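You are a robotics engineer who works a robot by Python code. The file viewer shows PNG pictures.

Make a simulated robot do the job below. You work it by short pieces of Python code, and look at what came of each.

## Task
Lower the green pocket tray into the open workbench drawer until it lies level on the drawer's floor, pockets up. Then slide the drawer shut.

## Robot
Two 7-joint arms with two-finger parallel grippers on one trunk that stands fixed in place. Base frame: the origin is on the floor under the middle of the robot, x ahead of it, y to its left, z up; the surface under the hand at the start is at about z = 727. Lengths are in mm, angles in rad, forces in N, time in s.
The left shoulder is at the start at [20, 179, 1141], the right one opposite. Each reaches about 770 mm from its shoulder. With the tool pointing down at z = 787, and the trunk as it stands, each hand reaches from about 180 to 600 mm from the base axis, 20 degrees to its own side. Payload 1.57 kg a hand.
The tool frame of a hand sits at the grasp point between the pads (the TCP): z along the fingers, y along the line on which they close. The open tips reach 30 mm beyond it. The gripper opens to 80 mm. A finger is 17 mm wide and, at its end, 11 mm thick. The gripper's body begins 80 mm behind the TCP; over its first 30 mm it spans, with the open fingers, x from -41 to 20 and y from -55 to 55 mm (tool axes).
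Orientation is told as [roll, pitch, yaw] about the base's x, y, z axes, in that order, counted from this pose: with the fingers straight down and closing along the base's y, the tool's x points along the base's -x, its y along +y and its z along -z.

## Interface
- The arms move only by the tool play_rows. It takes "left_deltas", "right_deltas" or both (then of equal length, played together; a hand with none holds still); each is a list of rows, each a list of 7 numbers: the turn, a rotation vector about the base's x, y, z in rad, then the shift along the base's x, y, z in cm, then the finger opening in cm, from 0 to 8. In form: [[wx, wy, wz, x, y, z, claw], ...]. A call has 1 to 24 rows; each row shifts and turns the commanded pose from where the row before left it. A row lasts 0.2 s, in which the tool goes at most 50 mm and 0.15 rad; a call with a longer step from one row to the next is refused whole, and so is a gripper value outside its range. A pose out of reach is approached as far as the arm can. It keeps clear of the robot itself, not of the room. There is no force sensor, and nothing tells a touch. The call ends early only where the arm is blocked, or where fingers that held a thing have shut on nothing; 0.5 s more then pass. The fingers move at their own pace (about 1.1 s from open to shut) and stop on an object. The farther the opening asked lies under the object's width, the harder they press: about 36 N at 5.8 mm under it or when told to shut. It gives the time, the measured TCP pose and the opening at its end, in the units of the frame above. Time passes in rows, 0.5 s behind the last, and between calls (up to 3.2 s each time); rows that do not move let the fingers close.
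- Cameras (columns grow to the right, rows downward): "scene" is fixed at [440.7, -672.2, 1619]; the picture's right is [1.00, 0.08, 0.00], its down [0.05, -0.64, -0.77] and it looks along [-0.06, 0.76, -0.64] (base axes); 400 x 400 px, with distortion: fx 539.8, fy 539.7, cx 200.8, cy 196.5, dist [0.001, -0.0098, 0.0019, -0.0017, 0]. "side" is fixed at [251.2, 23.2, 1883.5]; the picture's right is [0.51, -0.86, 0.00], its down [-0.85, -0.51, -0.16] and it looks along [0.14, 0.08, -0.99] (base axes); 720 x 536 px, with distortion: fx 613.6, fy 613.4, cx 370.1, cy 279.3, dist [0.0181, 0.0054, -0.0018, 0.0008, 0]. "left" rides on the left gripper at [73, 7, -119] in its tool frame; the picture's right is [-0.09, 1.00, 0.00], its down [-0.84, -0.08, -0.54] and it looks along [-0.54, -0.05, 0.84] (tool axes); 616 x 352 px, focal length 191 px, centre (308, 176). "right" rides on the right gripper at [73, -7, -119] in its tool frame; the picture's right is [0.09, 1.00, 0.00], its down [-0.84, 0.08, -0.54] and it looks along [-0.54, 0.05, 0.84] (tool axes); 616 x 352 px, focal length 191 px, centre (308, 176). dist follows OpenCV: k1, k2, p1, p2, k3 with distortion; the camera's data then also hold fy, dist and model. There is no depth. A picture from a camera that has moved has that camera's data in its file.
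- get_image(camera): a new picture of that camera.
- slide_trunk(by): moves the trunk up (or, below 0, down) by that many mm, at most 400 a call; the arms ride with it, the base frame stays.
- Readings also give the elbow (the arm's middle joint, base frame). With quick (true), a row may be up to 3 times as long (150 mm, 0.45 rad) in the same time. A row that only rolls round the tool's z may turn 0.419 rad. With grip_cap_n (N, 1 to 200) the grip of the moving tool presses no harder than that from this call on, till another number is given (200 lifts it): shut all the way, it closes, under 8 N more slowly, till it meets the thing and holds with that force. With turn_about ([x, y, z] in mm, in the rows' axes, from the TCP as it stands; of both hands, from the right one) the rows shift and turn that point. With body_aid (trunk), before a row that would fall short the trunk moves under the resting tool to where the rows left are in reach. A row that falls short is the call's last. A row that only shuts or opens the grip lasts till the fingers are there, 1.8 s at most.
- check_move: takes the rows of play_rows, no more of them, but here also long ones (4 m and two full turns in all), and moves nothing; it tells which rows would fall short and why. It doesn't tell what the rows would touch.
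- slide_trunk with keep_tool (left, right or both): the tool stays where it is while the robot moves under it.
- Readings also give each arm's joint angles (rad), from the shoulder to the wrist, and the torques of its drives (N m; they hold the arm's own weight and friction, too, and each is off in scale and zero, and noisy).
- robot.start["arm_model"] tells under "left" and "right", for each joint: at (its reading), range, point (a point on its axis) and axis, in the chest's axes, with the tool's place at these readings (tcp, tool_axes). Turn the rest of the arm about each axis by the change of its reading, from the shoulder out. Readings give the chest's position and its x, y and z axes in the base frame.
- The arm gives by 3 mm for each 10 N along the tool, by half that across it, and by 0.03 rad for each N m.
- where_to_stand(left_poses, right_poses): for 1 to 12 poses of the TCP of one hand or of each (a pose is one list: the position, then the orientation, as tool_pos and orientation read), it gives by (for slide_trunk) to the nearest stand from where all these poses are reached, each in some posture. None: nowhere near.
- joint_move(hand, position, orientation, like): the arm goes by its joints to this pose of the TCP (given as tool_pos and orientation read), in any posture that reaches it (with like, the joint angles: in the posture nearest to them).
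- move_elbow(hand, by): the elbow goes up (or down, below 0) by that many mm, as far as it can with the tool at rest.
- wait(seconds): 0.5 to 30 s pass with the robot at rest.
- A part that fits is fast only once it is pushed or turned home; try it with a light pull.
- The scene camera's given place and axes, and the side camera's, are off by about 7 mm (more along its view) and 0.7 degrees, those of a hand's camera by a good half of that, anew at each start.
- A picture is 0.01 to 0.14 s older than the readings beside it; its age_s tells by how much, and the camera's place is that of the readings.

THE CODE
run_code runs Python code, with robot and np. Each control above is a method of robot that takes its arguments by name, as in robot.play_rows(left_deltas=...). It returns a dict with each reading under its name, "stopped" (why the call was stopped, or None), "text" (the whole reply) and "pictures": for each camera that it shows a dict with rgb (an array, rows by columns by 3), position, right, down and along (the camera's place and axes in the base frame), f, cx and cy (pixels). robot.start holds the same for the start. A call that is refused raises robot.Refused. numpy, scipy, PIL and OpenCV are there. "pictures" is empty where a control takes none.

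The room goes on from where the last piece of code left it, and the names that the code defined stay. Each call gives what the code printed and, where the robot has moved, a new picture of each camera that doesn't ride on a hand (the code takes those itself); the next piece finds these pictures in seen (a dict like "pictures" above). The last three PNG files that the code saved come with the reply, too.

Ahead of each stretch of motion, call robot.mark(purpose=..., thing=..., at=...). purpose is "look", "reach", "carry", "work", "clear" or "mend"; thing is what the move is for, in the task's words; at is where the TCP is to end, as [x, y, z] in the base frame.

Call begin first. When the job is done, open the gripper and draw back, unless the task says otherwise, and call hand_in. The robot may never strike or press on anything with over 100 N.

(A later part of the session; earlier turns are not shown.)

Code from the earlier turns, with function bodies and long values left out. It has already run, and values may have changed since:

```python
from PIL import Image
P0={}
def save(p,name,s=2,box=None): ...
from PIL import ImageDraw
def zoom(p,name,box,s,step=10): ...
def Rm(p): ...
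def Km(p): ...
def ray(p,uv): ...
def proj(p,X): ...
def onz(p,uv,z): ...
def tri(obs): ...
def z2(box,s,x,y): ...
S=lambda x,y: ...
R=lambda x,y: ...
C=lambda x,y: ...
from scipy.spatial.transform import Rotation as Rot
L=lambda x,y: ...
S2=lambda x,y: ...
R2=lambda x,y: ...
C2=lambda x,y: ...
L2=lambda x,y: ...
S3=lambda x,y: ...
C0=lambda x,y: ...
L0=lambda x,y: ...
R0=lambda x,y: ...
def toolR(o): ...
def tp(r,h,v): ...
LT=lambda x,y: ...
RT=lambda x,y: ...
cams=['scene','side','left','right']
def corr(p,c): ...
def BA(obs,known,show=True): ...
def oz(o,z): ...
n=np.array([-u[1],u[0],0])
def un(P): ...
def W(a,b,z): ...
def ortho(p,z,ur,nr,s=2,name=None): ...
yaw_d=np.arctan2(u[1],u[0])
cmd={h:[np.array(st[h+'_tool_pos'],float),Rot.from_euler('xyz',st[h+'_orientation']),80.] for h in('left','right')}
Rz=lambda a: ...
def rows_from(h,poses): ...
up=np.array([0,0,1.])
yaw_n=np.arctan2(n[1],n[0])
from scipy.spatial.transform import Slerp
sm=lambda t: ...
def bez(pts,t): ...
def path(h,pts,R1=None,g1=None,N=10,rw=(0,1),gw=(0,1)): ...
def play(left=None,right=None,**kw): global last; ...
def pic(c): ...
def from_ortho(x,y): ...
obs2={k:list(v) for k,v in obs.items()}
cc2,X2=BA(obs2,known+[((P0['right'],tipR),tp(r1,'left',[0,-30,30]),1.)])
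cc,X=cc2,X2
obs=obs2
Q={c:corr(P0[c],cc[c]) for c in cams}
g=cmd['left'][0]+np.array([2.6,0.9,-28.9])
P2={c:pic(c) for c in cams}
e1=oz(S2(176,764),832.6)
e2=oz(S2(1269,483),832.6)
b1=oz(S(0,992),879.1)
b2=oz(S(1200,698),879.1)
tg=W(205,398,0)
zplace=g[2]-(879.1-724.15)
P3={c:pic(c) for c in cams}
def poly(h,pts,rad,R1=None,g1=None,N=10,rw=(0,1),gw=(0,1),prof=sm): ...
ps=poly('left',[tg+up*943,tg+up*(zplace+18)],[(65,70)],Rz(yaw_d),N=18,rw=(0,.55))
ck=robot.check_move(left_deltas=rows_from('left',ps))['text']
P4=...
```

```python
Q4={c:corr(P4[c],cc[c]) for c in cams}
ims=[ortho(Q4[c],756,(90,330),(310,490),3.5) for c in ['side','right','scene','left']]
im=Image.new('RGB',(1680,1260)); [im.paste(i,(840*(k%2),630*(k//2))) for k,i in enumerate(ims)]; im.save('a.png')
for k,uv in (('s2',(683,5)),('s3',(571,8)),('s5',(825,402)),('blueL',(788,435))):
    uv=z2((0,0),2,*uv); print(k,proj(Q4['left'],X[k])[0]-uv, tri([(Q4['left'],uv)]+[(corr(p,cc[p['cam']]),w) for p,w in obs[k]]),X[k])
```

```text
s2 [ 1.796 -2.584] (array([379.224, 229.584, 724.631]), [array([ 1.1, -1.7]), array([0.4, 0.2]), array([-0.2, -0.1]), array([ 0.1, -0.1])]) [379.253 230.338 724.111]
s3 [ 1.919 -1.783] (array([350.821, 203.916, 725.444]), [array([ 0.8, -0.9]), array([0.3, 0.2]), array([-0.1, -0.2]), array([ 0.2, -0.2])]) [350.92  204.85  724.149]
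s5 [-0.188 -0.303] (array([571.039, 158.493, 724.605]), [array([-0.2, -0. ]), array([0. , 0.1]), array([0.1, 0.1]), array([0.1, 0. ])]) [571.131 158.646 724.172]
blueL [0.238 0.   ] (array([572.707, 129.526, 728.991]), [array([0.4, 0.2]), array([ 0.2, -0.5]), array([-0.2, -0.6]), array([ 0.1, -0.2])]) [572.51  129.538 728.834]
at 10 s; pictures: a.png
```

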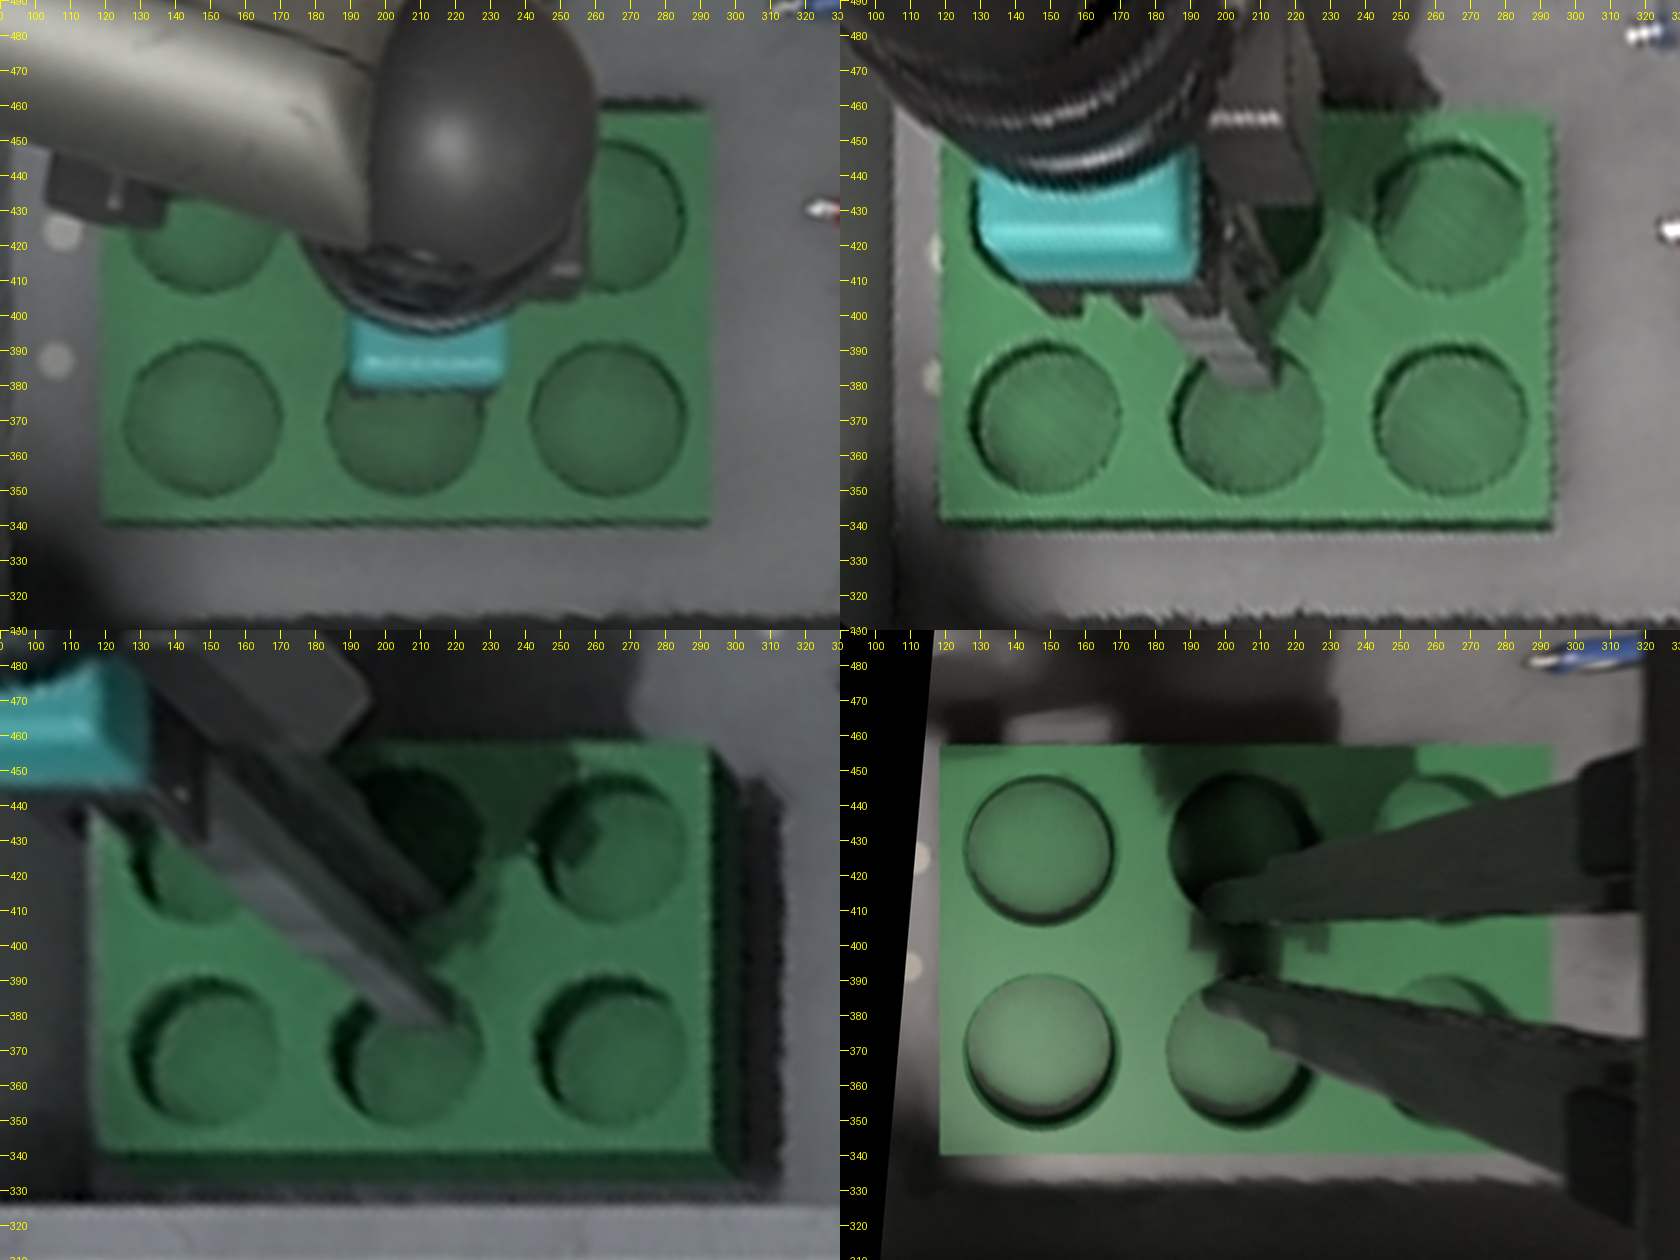

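```python
pz=cmd['left'][0]-up*18.6
robot.mark(purpose='carry',thing='green pocket tray',at=list(pz))
r5=play(left=path('left',[pz],N=5))
robot.mark(purpose='clear',thing='green pocket tray',at=list(pz))
r6=play(left=[(pz,cmd['left'][1],38)])
P5={c:pic(c) for c in cams}
Q5={c:corr(P5[c],cc[c]) for c in cams}
ims=[ortho(Q5[c],738.2,(90,330),(310,490),3.5) for c in ['side','right','scene','left']]
im=Image.new('RGB',(1680,1260)); [im.paste(i,(840*(k%2),630*(k//2))) for k,i in enumerate(ims)]; im.save('a.png')
ims=[ortho(Q5[c],775.5,(270,460),(190,300),4) for c in ['side','right','scene']]+[ortho(Q['left'],775.5,(270,460),(190,300),4)]
im=Image.new('RGB',(1520,880)); [im.paste(i,(760*(k%2),440*(k//2))) for k,i in enumerate(ims)]; im.save('b.png')
```

```text
cmd left [426.075 137.437 760.55 ] [ 0.     0.    -0.783]
t: 10.9
left_tool_pos: [426.8, 138.2, 764.3]
left_orientation: [-0.002, 0.002, -0.782]
left_grip_width: 14.6
left_joint angles: [1.412, 0.602, -1.925, 1.531, 1.447, -1.126, 0.199]
left_joint torques: [10.93, -0.12, 5.16, -0.11, -0.11, 0.25, -0.2]
left_elbow: [269.3, 322.7, 1089.3]
right_tool_pos: [451.5, -51.1, 1081.4]
right_orientation: [-0.001, 0.0, 0.0]
right_grip_width: 79.9
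right_joint angles: [1.689, 0.332, -1.218, 1.337, -1.548, 1.976, -2.112]
right_joint torques: [13.83, 0.03, 5.99, -0.09, 0.14, 0.14, -0.01]
right_elbow: [298.9, -248.7, 1185.9]
left joints allow a turn about the tool's z of: [3.142, -2.793]
trunk travel left (down, up): [-194.0, 376.0]
chest position: [0.5, 0.4, 1142.1]
chest axes: [[1.0, 0.0, 0.0002], [0.0, 1.0, 0.0], [-0.0002, 0.0, 1.0]] None
cmd left [426.075 137.437 760.55 ] [ 0.     0.    -0.783]
t: 11.7
left_tool_pos: [427.1, 137.9, 764.1]
left_orientation: [-0.002, 0.002, -0.782]
left_grip_width: 38.1
left_joint angles: [1.412, 0.6, -1.925, 1.529, 1.445, -1.124, 0.199]
left_joint torques: [11.67, 0.06, 4.57, 0.72, -0.19, 0.08, -0.02]
left_elbow: [269.3, 322.7, 1089.3]
right_tool_pos: [451.5, -51.2, 1081.3]
right_orientation: [-0.001, 0.0, 0.0]
right_grip_width: 79.9
right_joint angles: [1.689, 0.332, -1.218, 1.337, -1.548, 1.976, -2.112]
right_joint torques: [14.15, -0.12, 5.46, 0.51, 0.2, 0.04, 0.0]
right_elbow: [298.9, -248.7, 1185.9]
left joints allow a turn about the tool's z of: [3.142, -2.793]
trunk travel left (down, up): [-194.0, 376.0]
chest position: [0.4, 0.4, 1142.1]
chest axes: [[1.0, 0.0, 0.0003], [0.0, 1.0, 0.0001], [-0.0003, -0.0001, 1.0]] None
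at 12 s; pictures: scene, side, a.png, b.png
```

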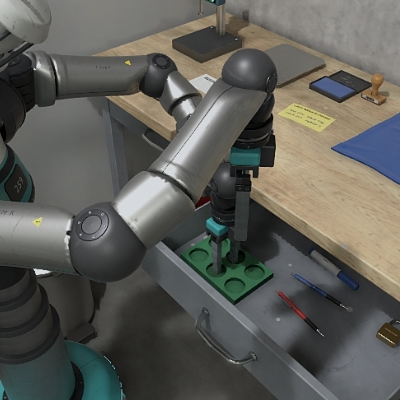

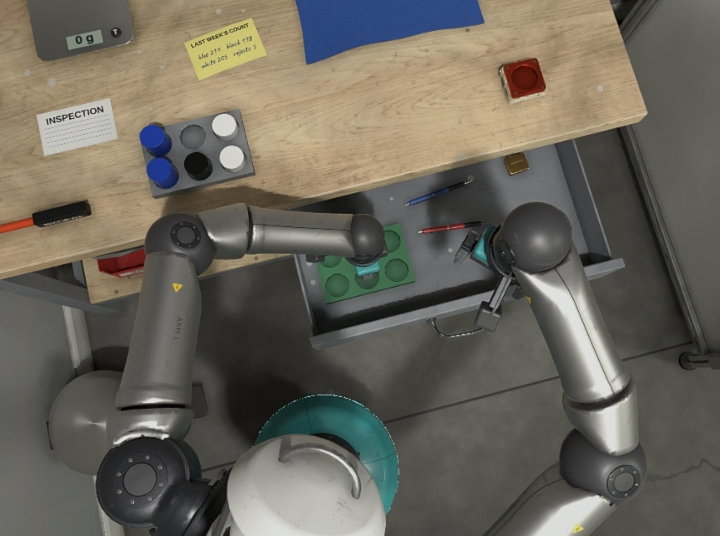

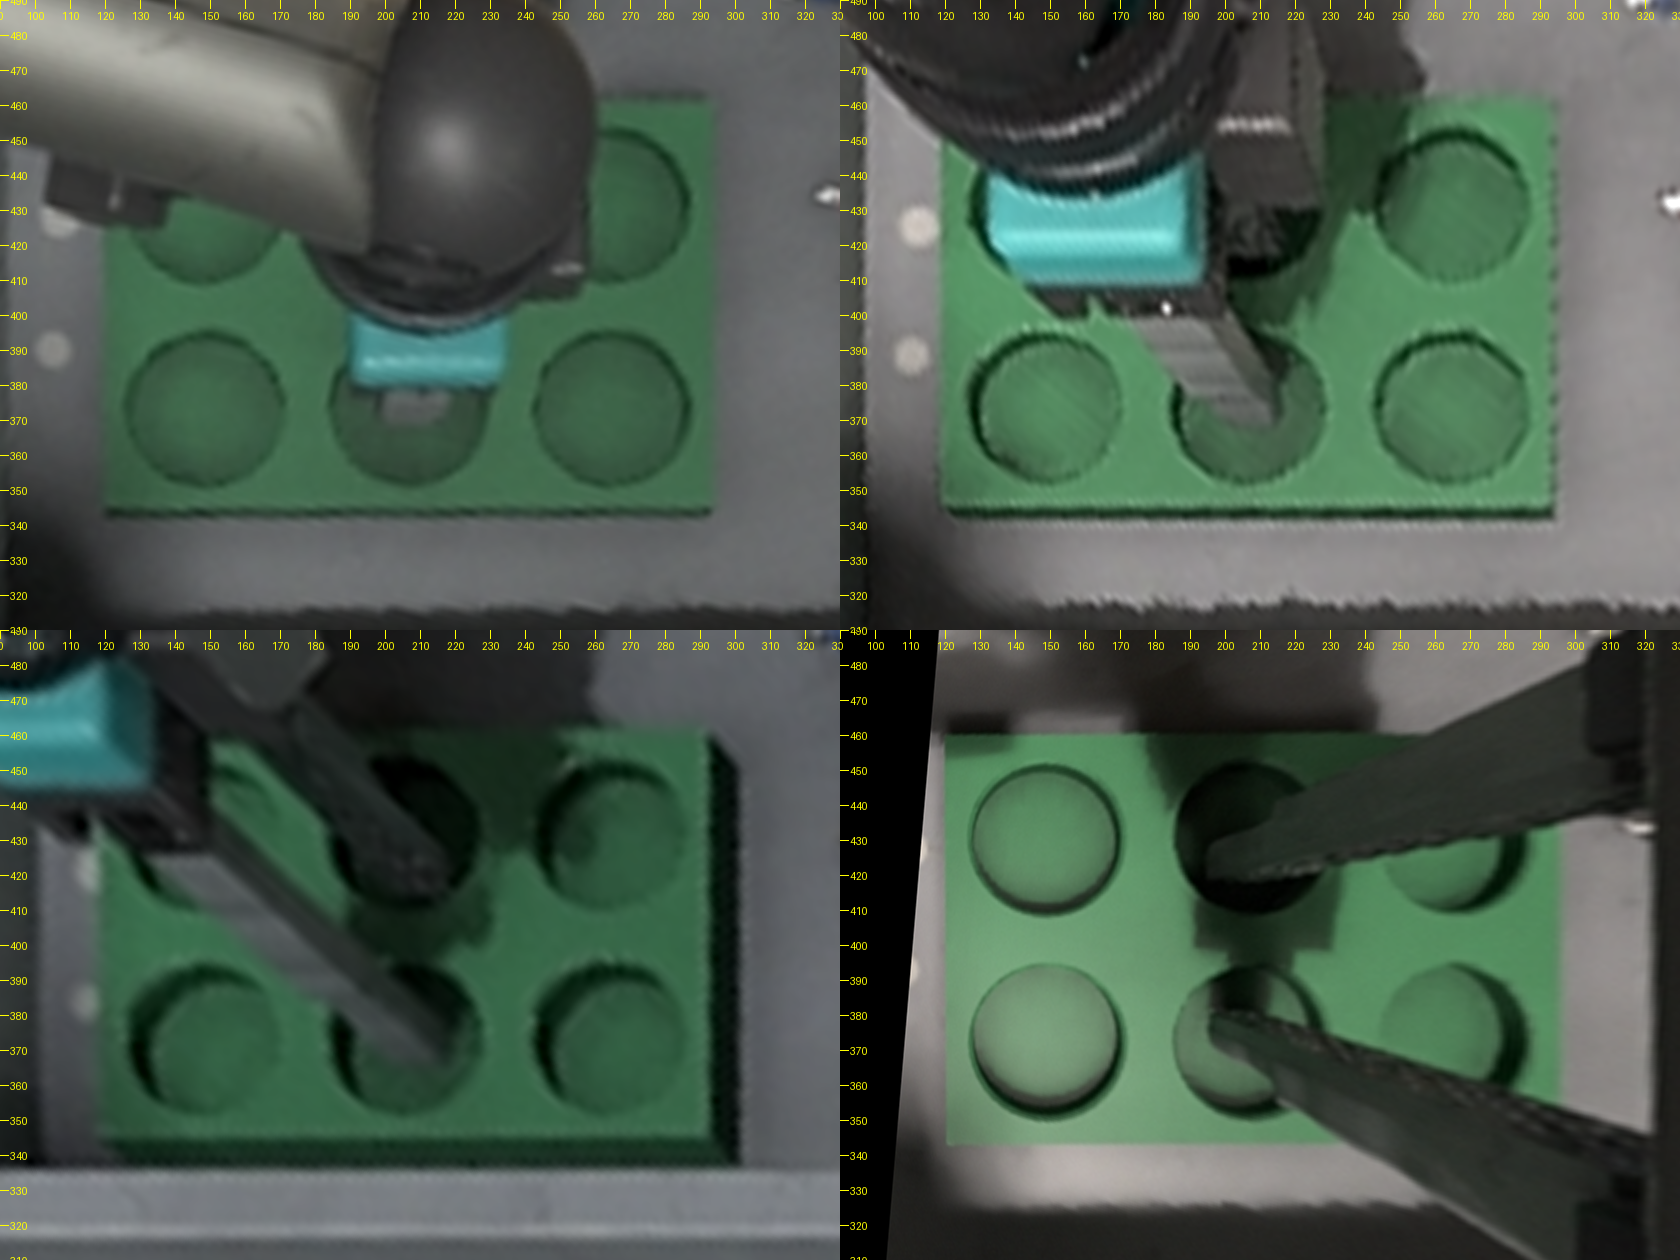

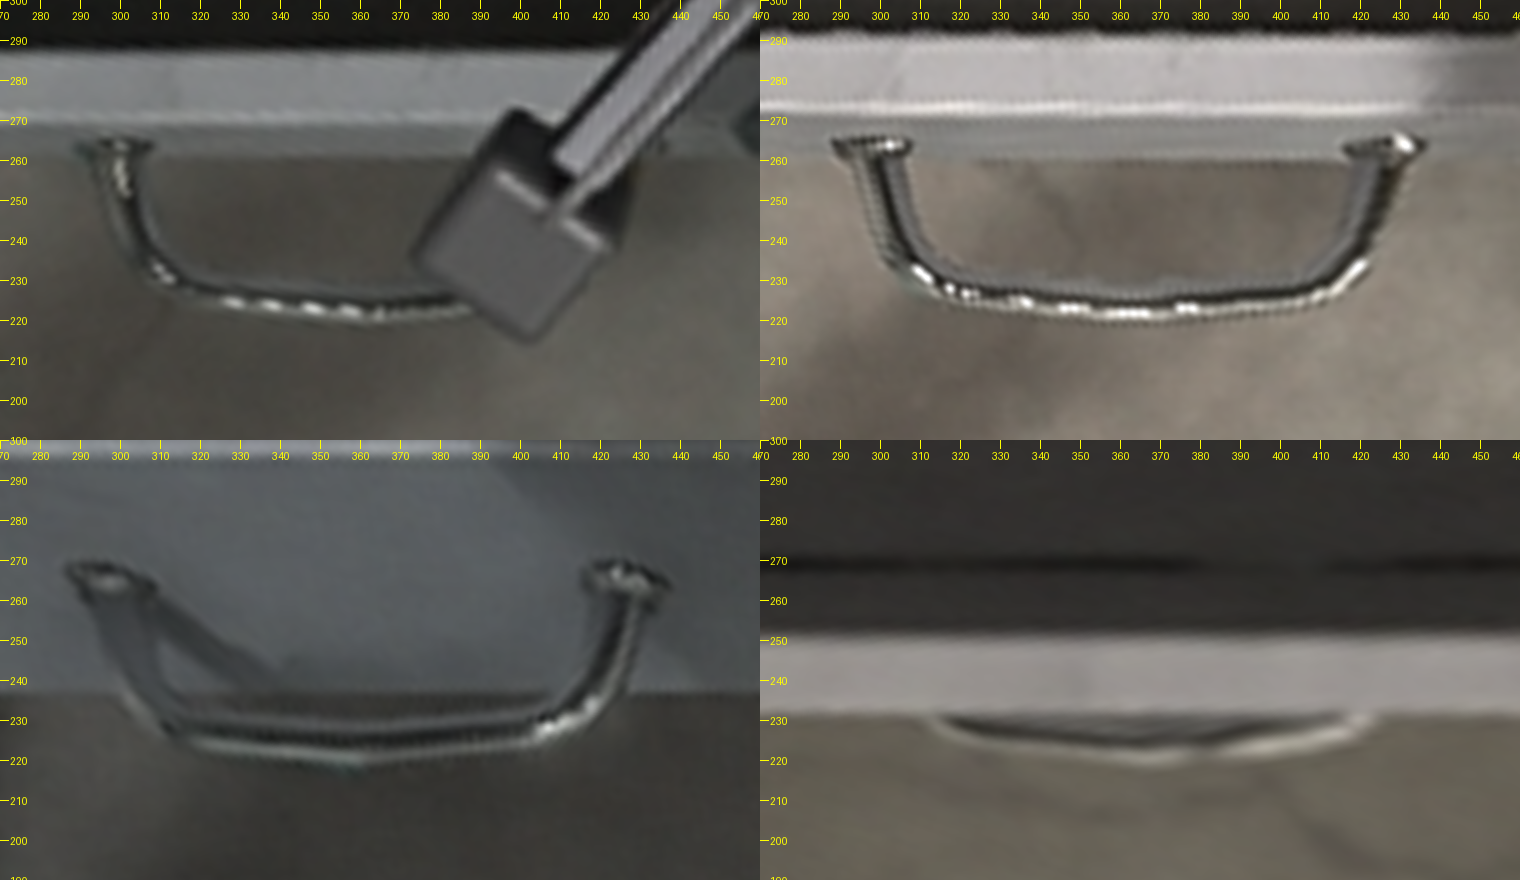

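```python
pl_=W(135,385,960)
robot.mark(purpose='clear',thing='green pocket tray',at=list(pl_))
p0=cmd['left'][0]
ps=path('left',[p0+up*90,p0+up*160,pl_],None,80,N=10,gw=(.4,1))
r7=play(left=ps)
P6={c:pic(c) for c in cams}
Q6={c:corr(P6[c],cc[c]) for c in cams}
ims=[ortho(Q6[c],741,(90,330),(310,490),3.5) for c in ['side','right','scene','left']]
im=Image.new('RGB',(1680,1260)); [im.paste(i,(840*(k%2),630*(k//2))) for k,i in enumerate(ims)]; im.save('a.png')
save(P6['left'],'b.png',2)
tilt=np.radians(55); Rh=Rz(yaw_n)*Rot.from_euler('y',-tilt)*Rz(-np.pi/2)
dz=Rh.apply([0,0,-1]); bar=W(362.5,225,775.5); print(un(dz*100))
psr=path('right',[bar-dz*170,bar-dz*60],Rh,36,N=16,rw=(0,.9),gw=(.1,.7))
print(np.abs(np.linalg.norm(np.array(rows_from('right',psr))[:,:3],axis=1)).max())
for p,Rr,gg in psr: print(un(p),un(p+Rr.apply([0,gg/2+11,-30])),un(p+Rr.apply([0,0,210])))
print(robot.check_move(right_deltas=rows_from('right',psr+[(bar-dz*14+n*k,Rh,36) for k in (0,70,140,210,280)]+[(bar-dz*120+n*270,Rh,36)]))['text'])
```

```text
cmd left [367.294 177.609 960.   ] [ 0.     0.    -0.783]
t: 14.0
left_tool_pos: [367.5, 178.7, 962.0]
left_orientation: [0.004, -0.007, -0.782]
left_grip_width: 79.6
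left_joint angles: [1.833, 0.937, -1.789, 2.012, 1.703, -1.497, 0.271]
left_joint torques: [10.34, -1.89, 5.99, -0.85, 0.0, 0.01, -0.09]
left_elbow: [208.4, 399.1, 1187.1]
right_tool_pos: [451.7, -51.1, 1081.2]
right_orientation: [-0.001, 0.0, 0.0]
right_grip_width: 79.9
right_joint angles: [1.691, 0.33, -1.218, 1.335, -1.548, 1.977, -2.112]
right_joint torques: [14.61, -0.3, 6.01, 0.45, 0.11, 0.18, -0.09]
right_elbow: [298.9, -248.7, 1185.9]
left joints allow a turn about the tool's z of: [3.142, -2.793]
trunk travel left (down, up): [-194.0, 376.0]
chest position: [0.3, -0.1, 1142.2]
chest axes: [[1.0, 0.0, 0.0001], [0.0, 1.0, 0.0], [-0.0001, 0.0, 1.0]] None
[ -0.   81.9 -57.4]
0.12665357496655547
[ 356.7  280.2 1079.7] [ 320.9  317.1 1050.3] [ 357.6  277.8 1289.7]
[ 356.9  273.2 1072.2] [ 322.4  311.4 1044.6] [ 360.7  263.3 1281.9]
[ 357.2  262.4 1060.3] [ 325.3  301.7 1035.4] [ 365.   240.9 1269.1]
[ 357.6  248.6 1044.8] [ 328.7  289.5 1023.2] [ 369.8  212.1 1251.2]
[ 358.2  232.7 1026. ] [ 332.5  275.1 1008.2] [ 374.3  178.6 1228.3]
[ 358.7  215.5 1004.6] [336.7 259.1 990.8] [ 377.7  142.3 1200.5]
[359.3 198.  981. ] [341.2 242.4 971.3] [ 379.6  105.4 1168.4]
[360.  181.2 955.7] [345.6 225.7 949.7] [ 379.7   69.9 1132.7]
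[360.6 166.4 929.3] [349.9 210.4 926.5] [ 378.1   38.  1094.6]
[361.2 154.8 902.3] [353.9 197.9 902.1] [ 375.1   11.9 1055.5]
[361.7 148.4 875.7] [357.2 190.1 877.2] [ 371.4   -6.3 1017.4]
[362.1 148.6 851.2] [359.8 190.1 854.9] [367.6 -14.7 983. ]
[362.4 155.5 831.7] [361.5 196.9 837.2] [364.4 -13.5 956.2]
[362.5 165.2 818.9] [362.4 206.4 825.4] [362.7  -6.6 939.7]
[362.5 172.9 812.1] [362.5 214.1 818.6] [362.5   0.9 932.5]
[362.5 175.9 809.9] [362.5 217.1 816.5] [362.5   3.8 930.4]
every row is in reach
at 14 s; pictures: scene, side, a.png, b.png
```

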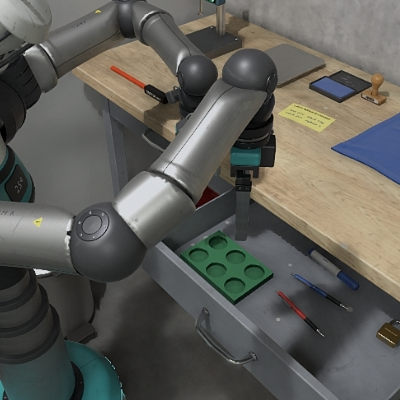

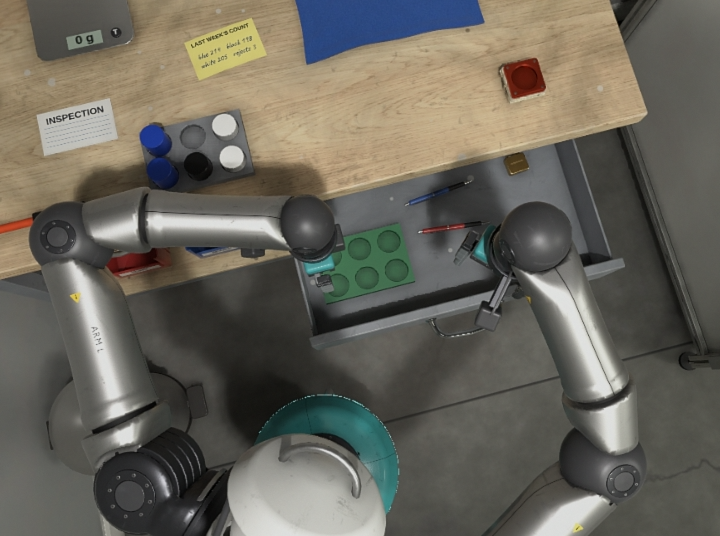

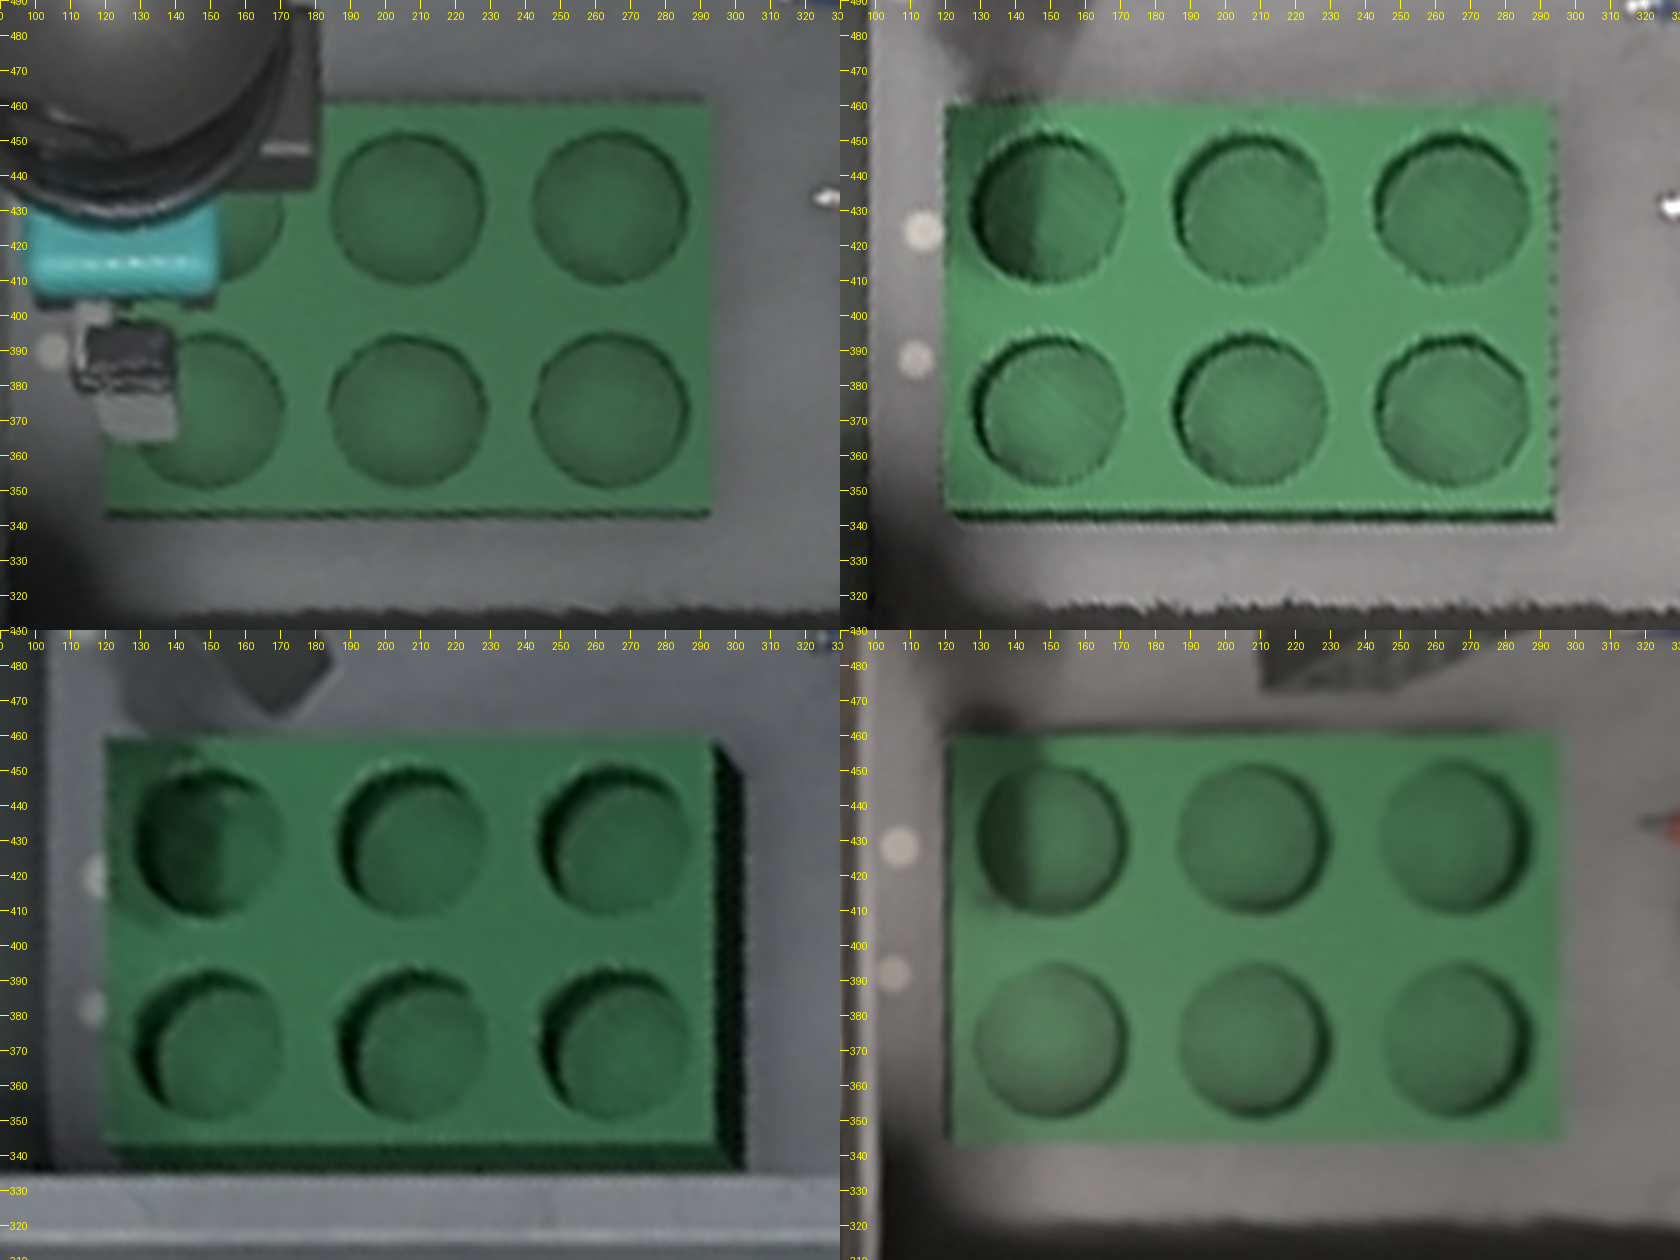

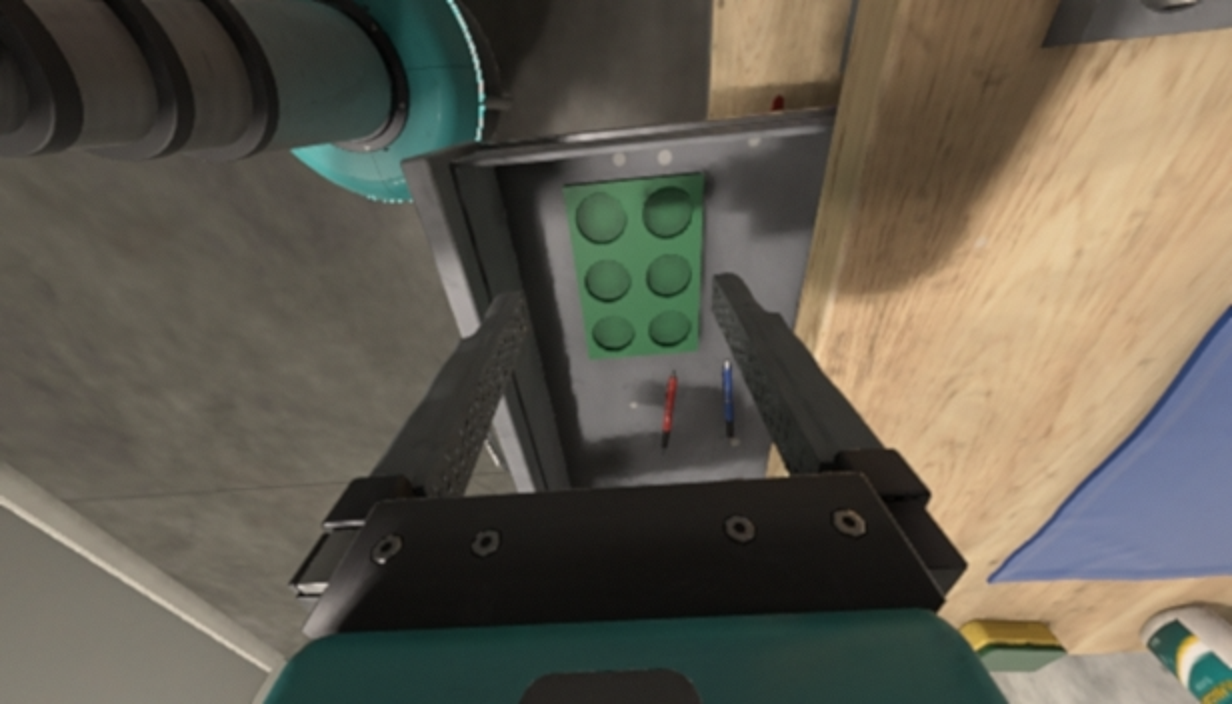

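```python
robot.mark(purpose='reach',thing='workbench drawer handle',at=list(bar-dz*14))
r8=play(right=psr)
P7={c:pic(c) for c in cams}
Q7={c:corr(P7[c],cc[c]) for c in cams}
def overlay(p,pts,name,s=2,box=None):
    box=box or (0,0,p['rgb'].shape[1],p['rgb'].shape[0])
    im=Image.fromarray(p['rgb']).crop(box); im=im.resize((int(im.width*s),int(im.height*s)),Image.BICUBIC); d=ImageDraw.Draw(im)
    for uv in proj(p,pts):
        x,y=(uv-box[:2]+.5)*s; d.ellipse([x-2,y-2,x+2,y+2],fill='red')
    im.save(name)
overlay(Q7['right'],[bar,X['hL'],X['hR'],W(330,227,775.5),W(395,227,775.5)],'a.png')
```

```text
cmd right [ 380.969 -131.119  809.915] [ 0.96   0.    -0.783]
t: 17.7
left_tool_pos: [367.9, 178.4, 961.7]
left_orientation: [0.002, -0.005, -0.782]
left_grip_width: 79.6
left_joint angles: [1.833, 0.935, -1.789, 2.009, 1.705, -1.499, 0.271]
left_joint torques: [9.91, -1.6, 6.06, -0.61, -0.12, 0.12, -0.09]
left_elbow: [208.7, 397.8, 1185.6]
right_tool_pos: [381.1, -132.6, 809.4]
right_orientation: [0.963, 0.001, -0.779]
right_grip_width: 36.3
right_joint angles: [0.529, 1.199, -1.197, 2.096, -2.613, 0.297, -1.089]
right_joint torques: [6.89, 4.76, 5.36, 2.79, 0.11, -0.43, -0.06]
right_elbow: [95.8, -440.2, 1034.1]
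right joints allow a turn about the tool's z of: [5.585, -2.094]
trunk travel left (down, up): [-194.0, 376.0]
chest position: [0.4, -0.1, 1141.9]
chest axes: [[1.0, 0.0, 0.0], [0.0, 1.0, 0.0], [0.0, 0.0, 1.0]] None
at 18 s; pictures: scene, side, a.png
```

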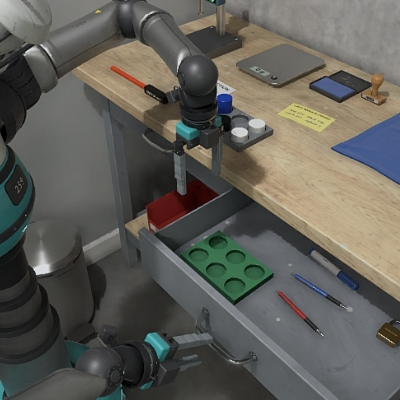

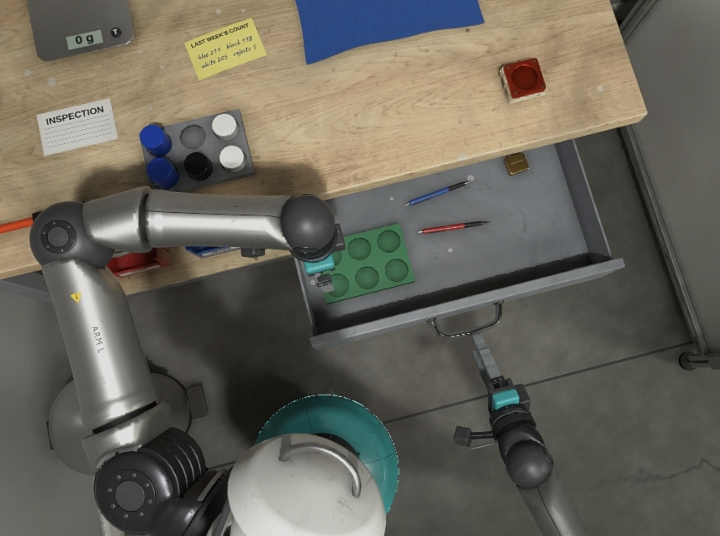

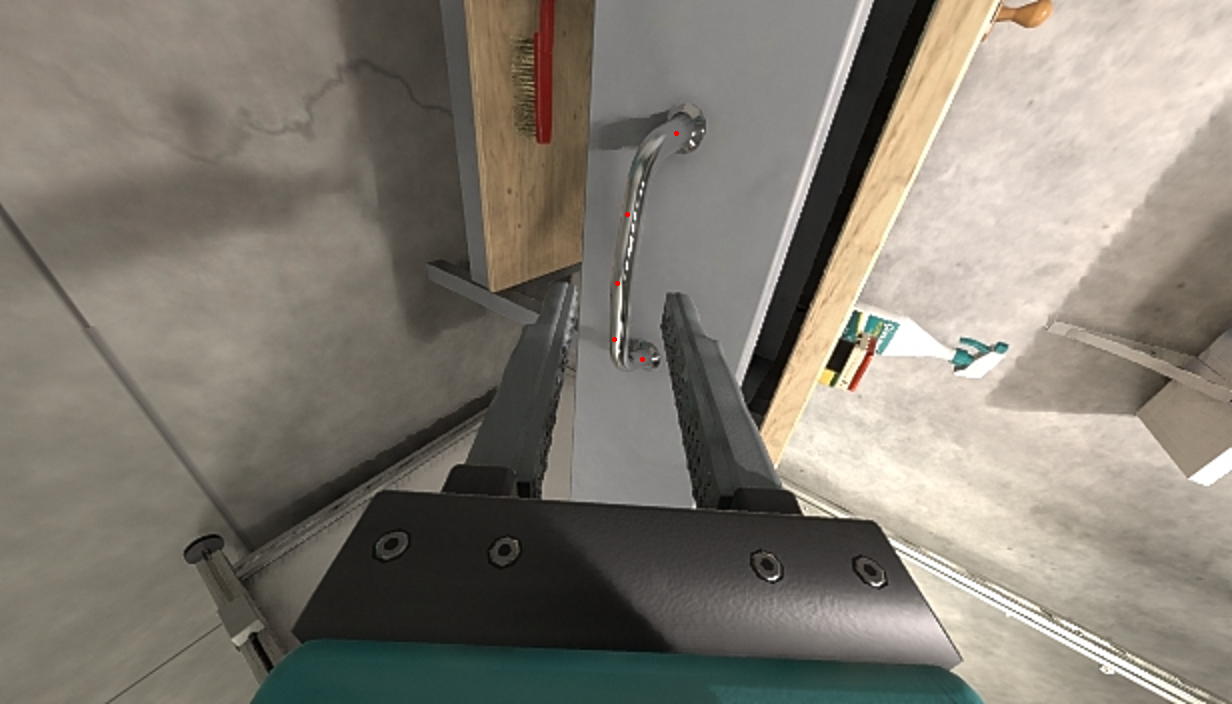

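```python
ty=Rh.apply([0,1,0]); gh=bar-dz*14+ty*1.7
robot.mark(purpose='reach',thing='workbench drawer handle',at=list(gh))
ps=path('right',[gh],N=5); ps+=[(gh,Rh,0)]
r9=play(right=ps)
P8={c:pic(c) for c in cams}
Q8={c:corr(P8[c],cc[c]) for c in cams}
save(P8['right'],'a.png',2); zoom(P8['scene'],'b.png',(80,70,270,290),6); zoom(P4['side'],'c.png',(0,230,160,400),7)
```

```text
cmd right [ 408.241 -103.723  784.923] [ 0.96   0.    -0.783]
t: 19.7
left_tool_pos: [367.9, 178.4, 961.5]
left_orientation: [0.002, 0.0, -0.782]
left_grip_width: 79.6
left_joint angles: [1.833, 0.935, -1.787, 2.009, 1.707, -1.499, 0.271]
left_joint torques: [10.49, -1.64, 6.1, -0.76, -0.08, 0.06, -0.11]
left_elbow: [208.7, 397.8, 1185.6]
right_tool_pos: [408.4, -103.4, 784.5]
right_orientation: [0.962, 0.004, -0.781]
right_grip_width: 11.1
right_joint angles: [0.532, 1.03, -1.178, 1.958, -2.569, 0.339, -1.182]
right_joint torques: [7.78, 3.44, 6.07, 3.27, 0.05, -0.7, -0.21]
right_elbow: [115.3, -412.7, 995.3]
right joints allow a turn about the tool's z of: [5.585, -2.094]
trunk travel left (down, up): [-194.0, 376.0]
chest position: [0.4, -0.1, 1141.7]
chest axes: [[1.0, 0.0, 0.0], [0.0, 1.0, 0.0], [0.0, 0.0, 1.0]] None
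at 20 s; pictures: scene, side, a.png, b.png, c.png
```

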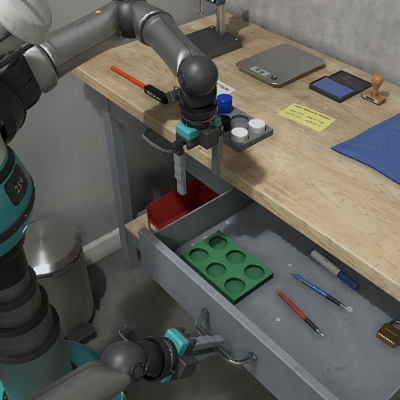

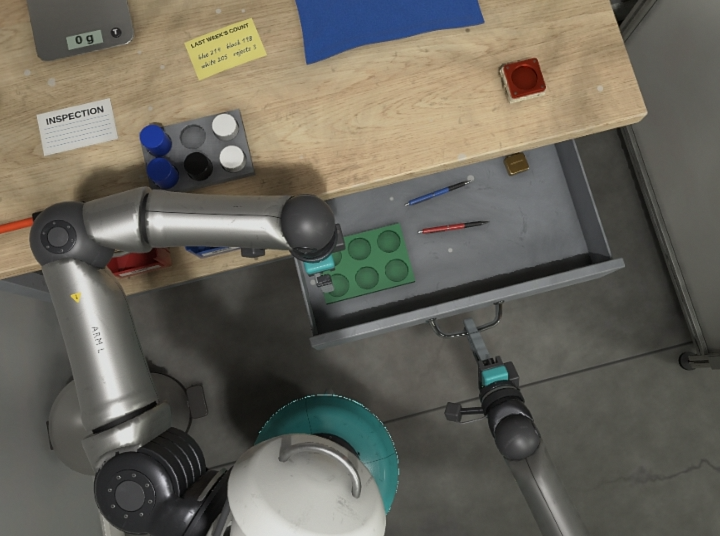

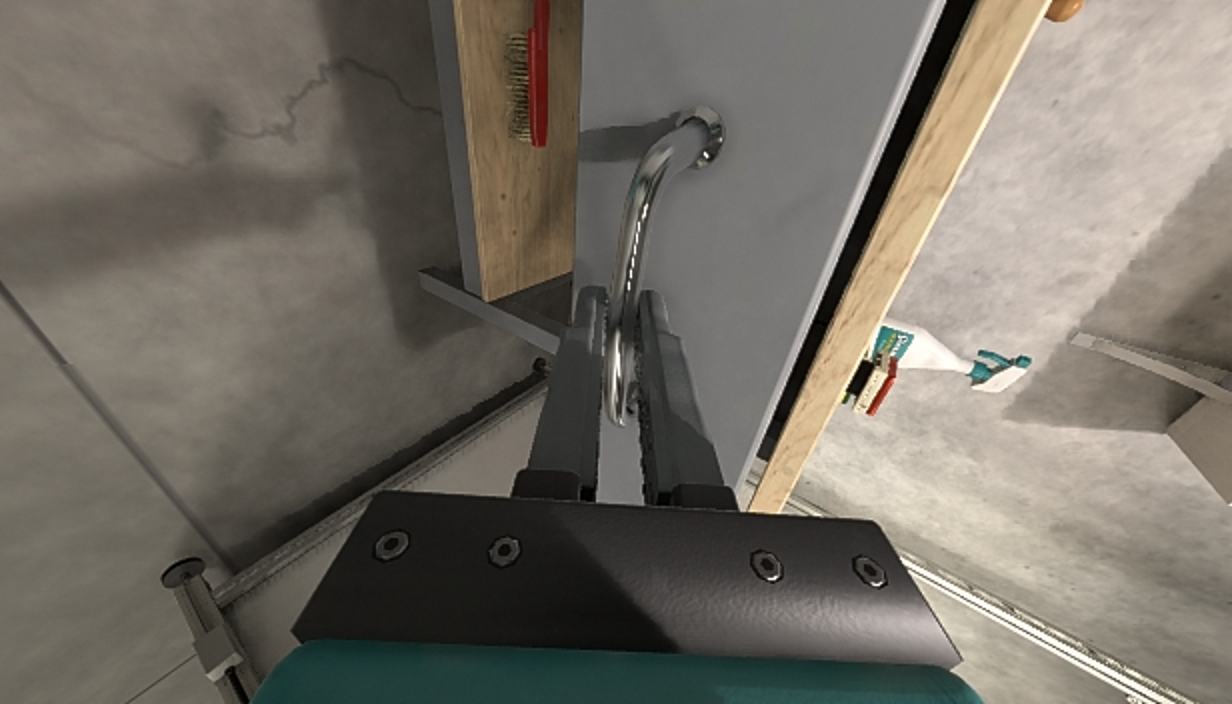

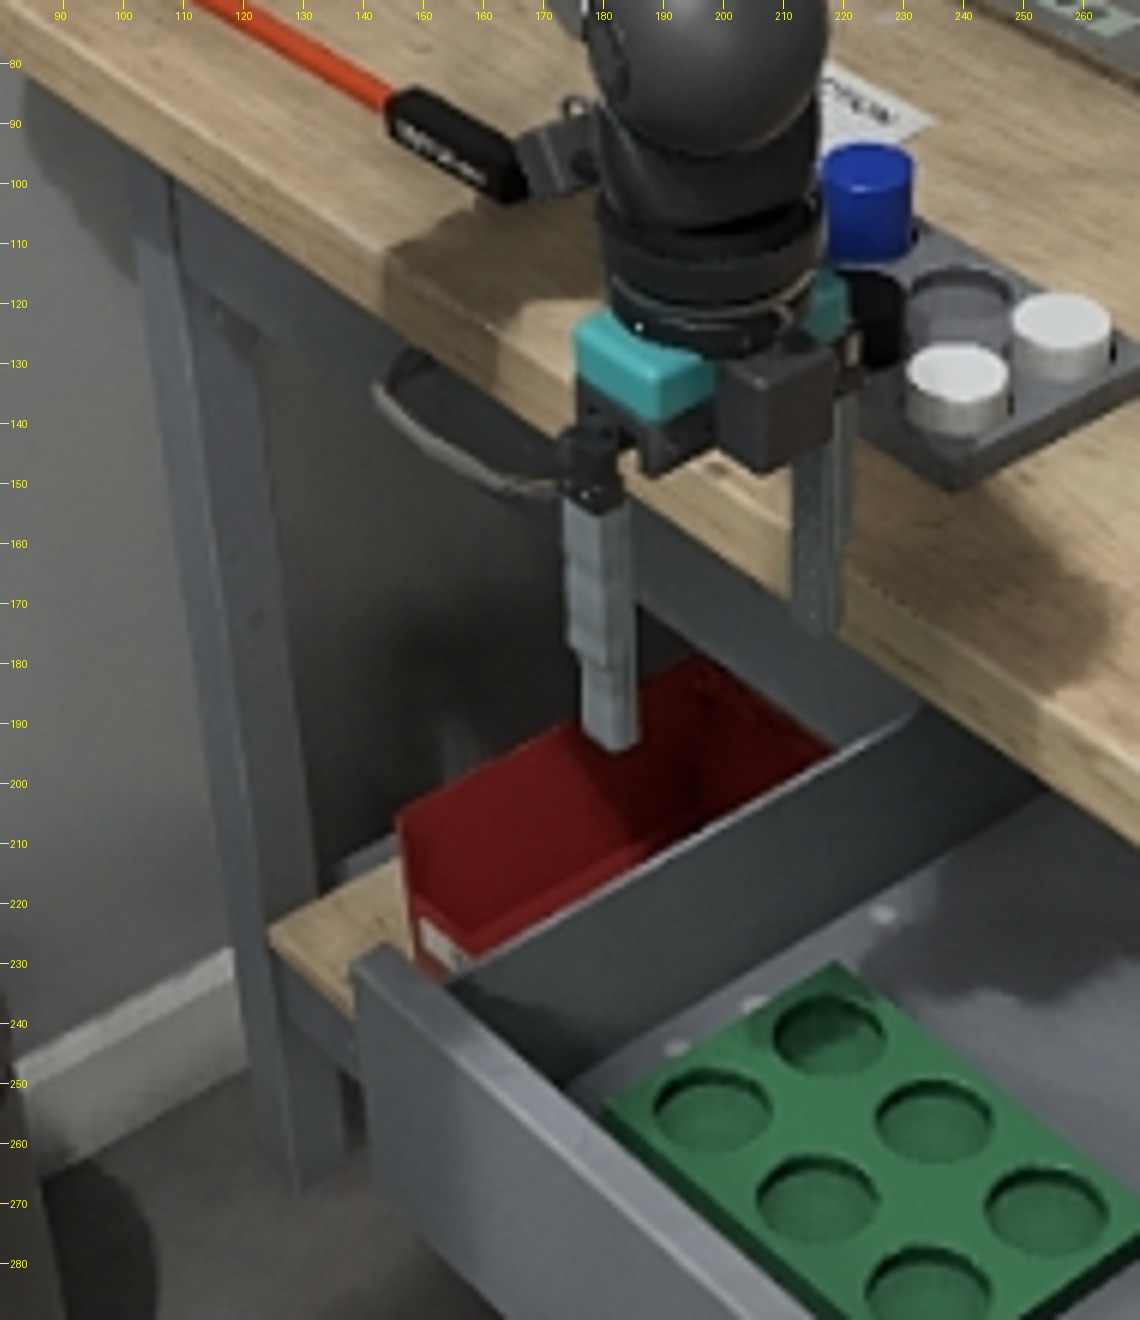

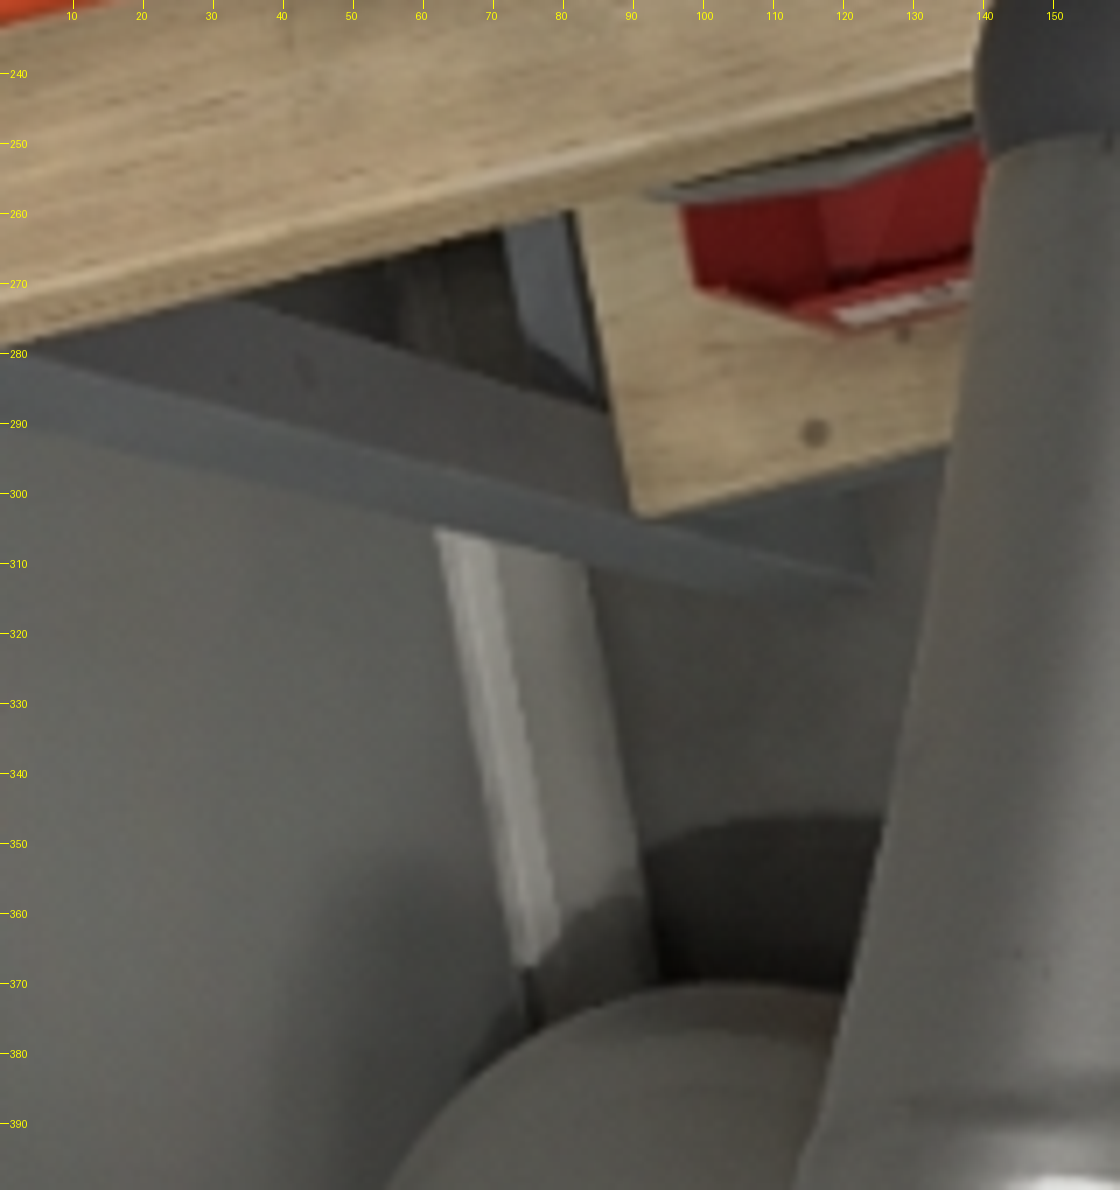

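```python
Cs=lambda x,y:z2((80,70),6,x,y)
print('neighbour bar',un(onz(Q['scene'],Cs(440,450),776)),un(onz(Q['side'],z2((0,230),7,845,188),776)))
def onn(p,uv,nn):
    o,v=ray(p,uv); return o+v*(nn-o@n)/(v@n)
print('open front bottom',un(onn(Q['scene'],Cs(450,1268),265)),un(onn(Q['scene'],Cs(490,1305),265)))
for zz in (716,718,720):
    print(zz,'neigh bottom',un(onz(Q['scene'],Cs(780,713),zz)),un(onz(Q['scene'],Cs(290,347),zz)),un(onz(Q['right'],z2((460,0),8,700,472),zz)), 'open', un(onz(Q['scene'],Cs(450,1268),zz)), un(onz(Q7['right'],z2((0,0),2,588,150),zz)))
# drawer side direction
ortho(Q8['side'],724.2,(560,720),(250,560),3.5,'a.png')
```

```text
neighbour bar [-215.6  521.2  776. ] [-223.6  516.9  776. ]
open front bottom [127.7 265.  714. ] [151.6 265.  715. ]
716 neigh bottom [-29.9 562.7 716. ] [-409.1  567.2  716. ] [-75.9 564.  716. ] open [129.2 264.1 716. ] [312.4 271.9 716. ]
718 neigh bottom [-28.1 561.1 718. ] [-406.5  565.5  718. ] [-74.3 562.6 718. ] open [130.6 263.1 718. ] [312.1 269.4 718. ]
720 neigh bottom [-26.3 559.5 720. ] [-403.8  563.9  720. ] [-72.7 561.2 720. ] open [132.1 262.2 720. ] [311.8 266.9 720. ]
at 20 s; pictures: a.png
```

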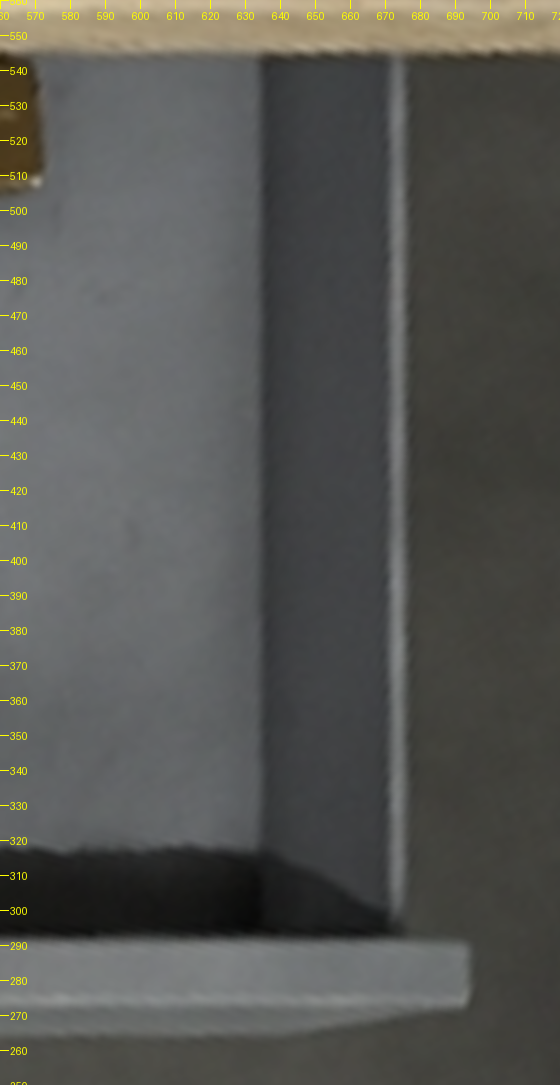

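```python
robot.mark(purpose='work',thing='workbench drawer',at=list(gh+n*297))
ps=path('right',[gh+n*290],N=21)
ck=robot.check_move(right_deltas=rows_from('right',ps+[(gh+n*310,Rh,0)]))['text']; print(ck)
if 'every row' in ck:
    r10=play(right=ps)
    print(un(np.array(r10['right_tool_pos'])),un(cmd['right'][0]))
    P9={c:pic(c) for c in cams}
    Q9={c:corr(P9[c],cc[c]) for c in cams}
    save(P9['right'],'a.png',2); zoom(P9['scene'],'b.png',(170,140,400,330),5); save(P9['left'],'c.png',2)
```

```text
right hand would fall short: row 22 (row 22: the arm is stretched; short by 5.0 mm and 0.0 rad; the last pose is in reach with the trunk moved by -150.0 mm; with body_aid the robot looks for a place from which the rows are in reach)
at 20 s; pictures: scene, side
```

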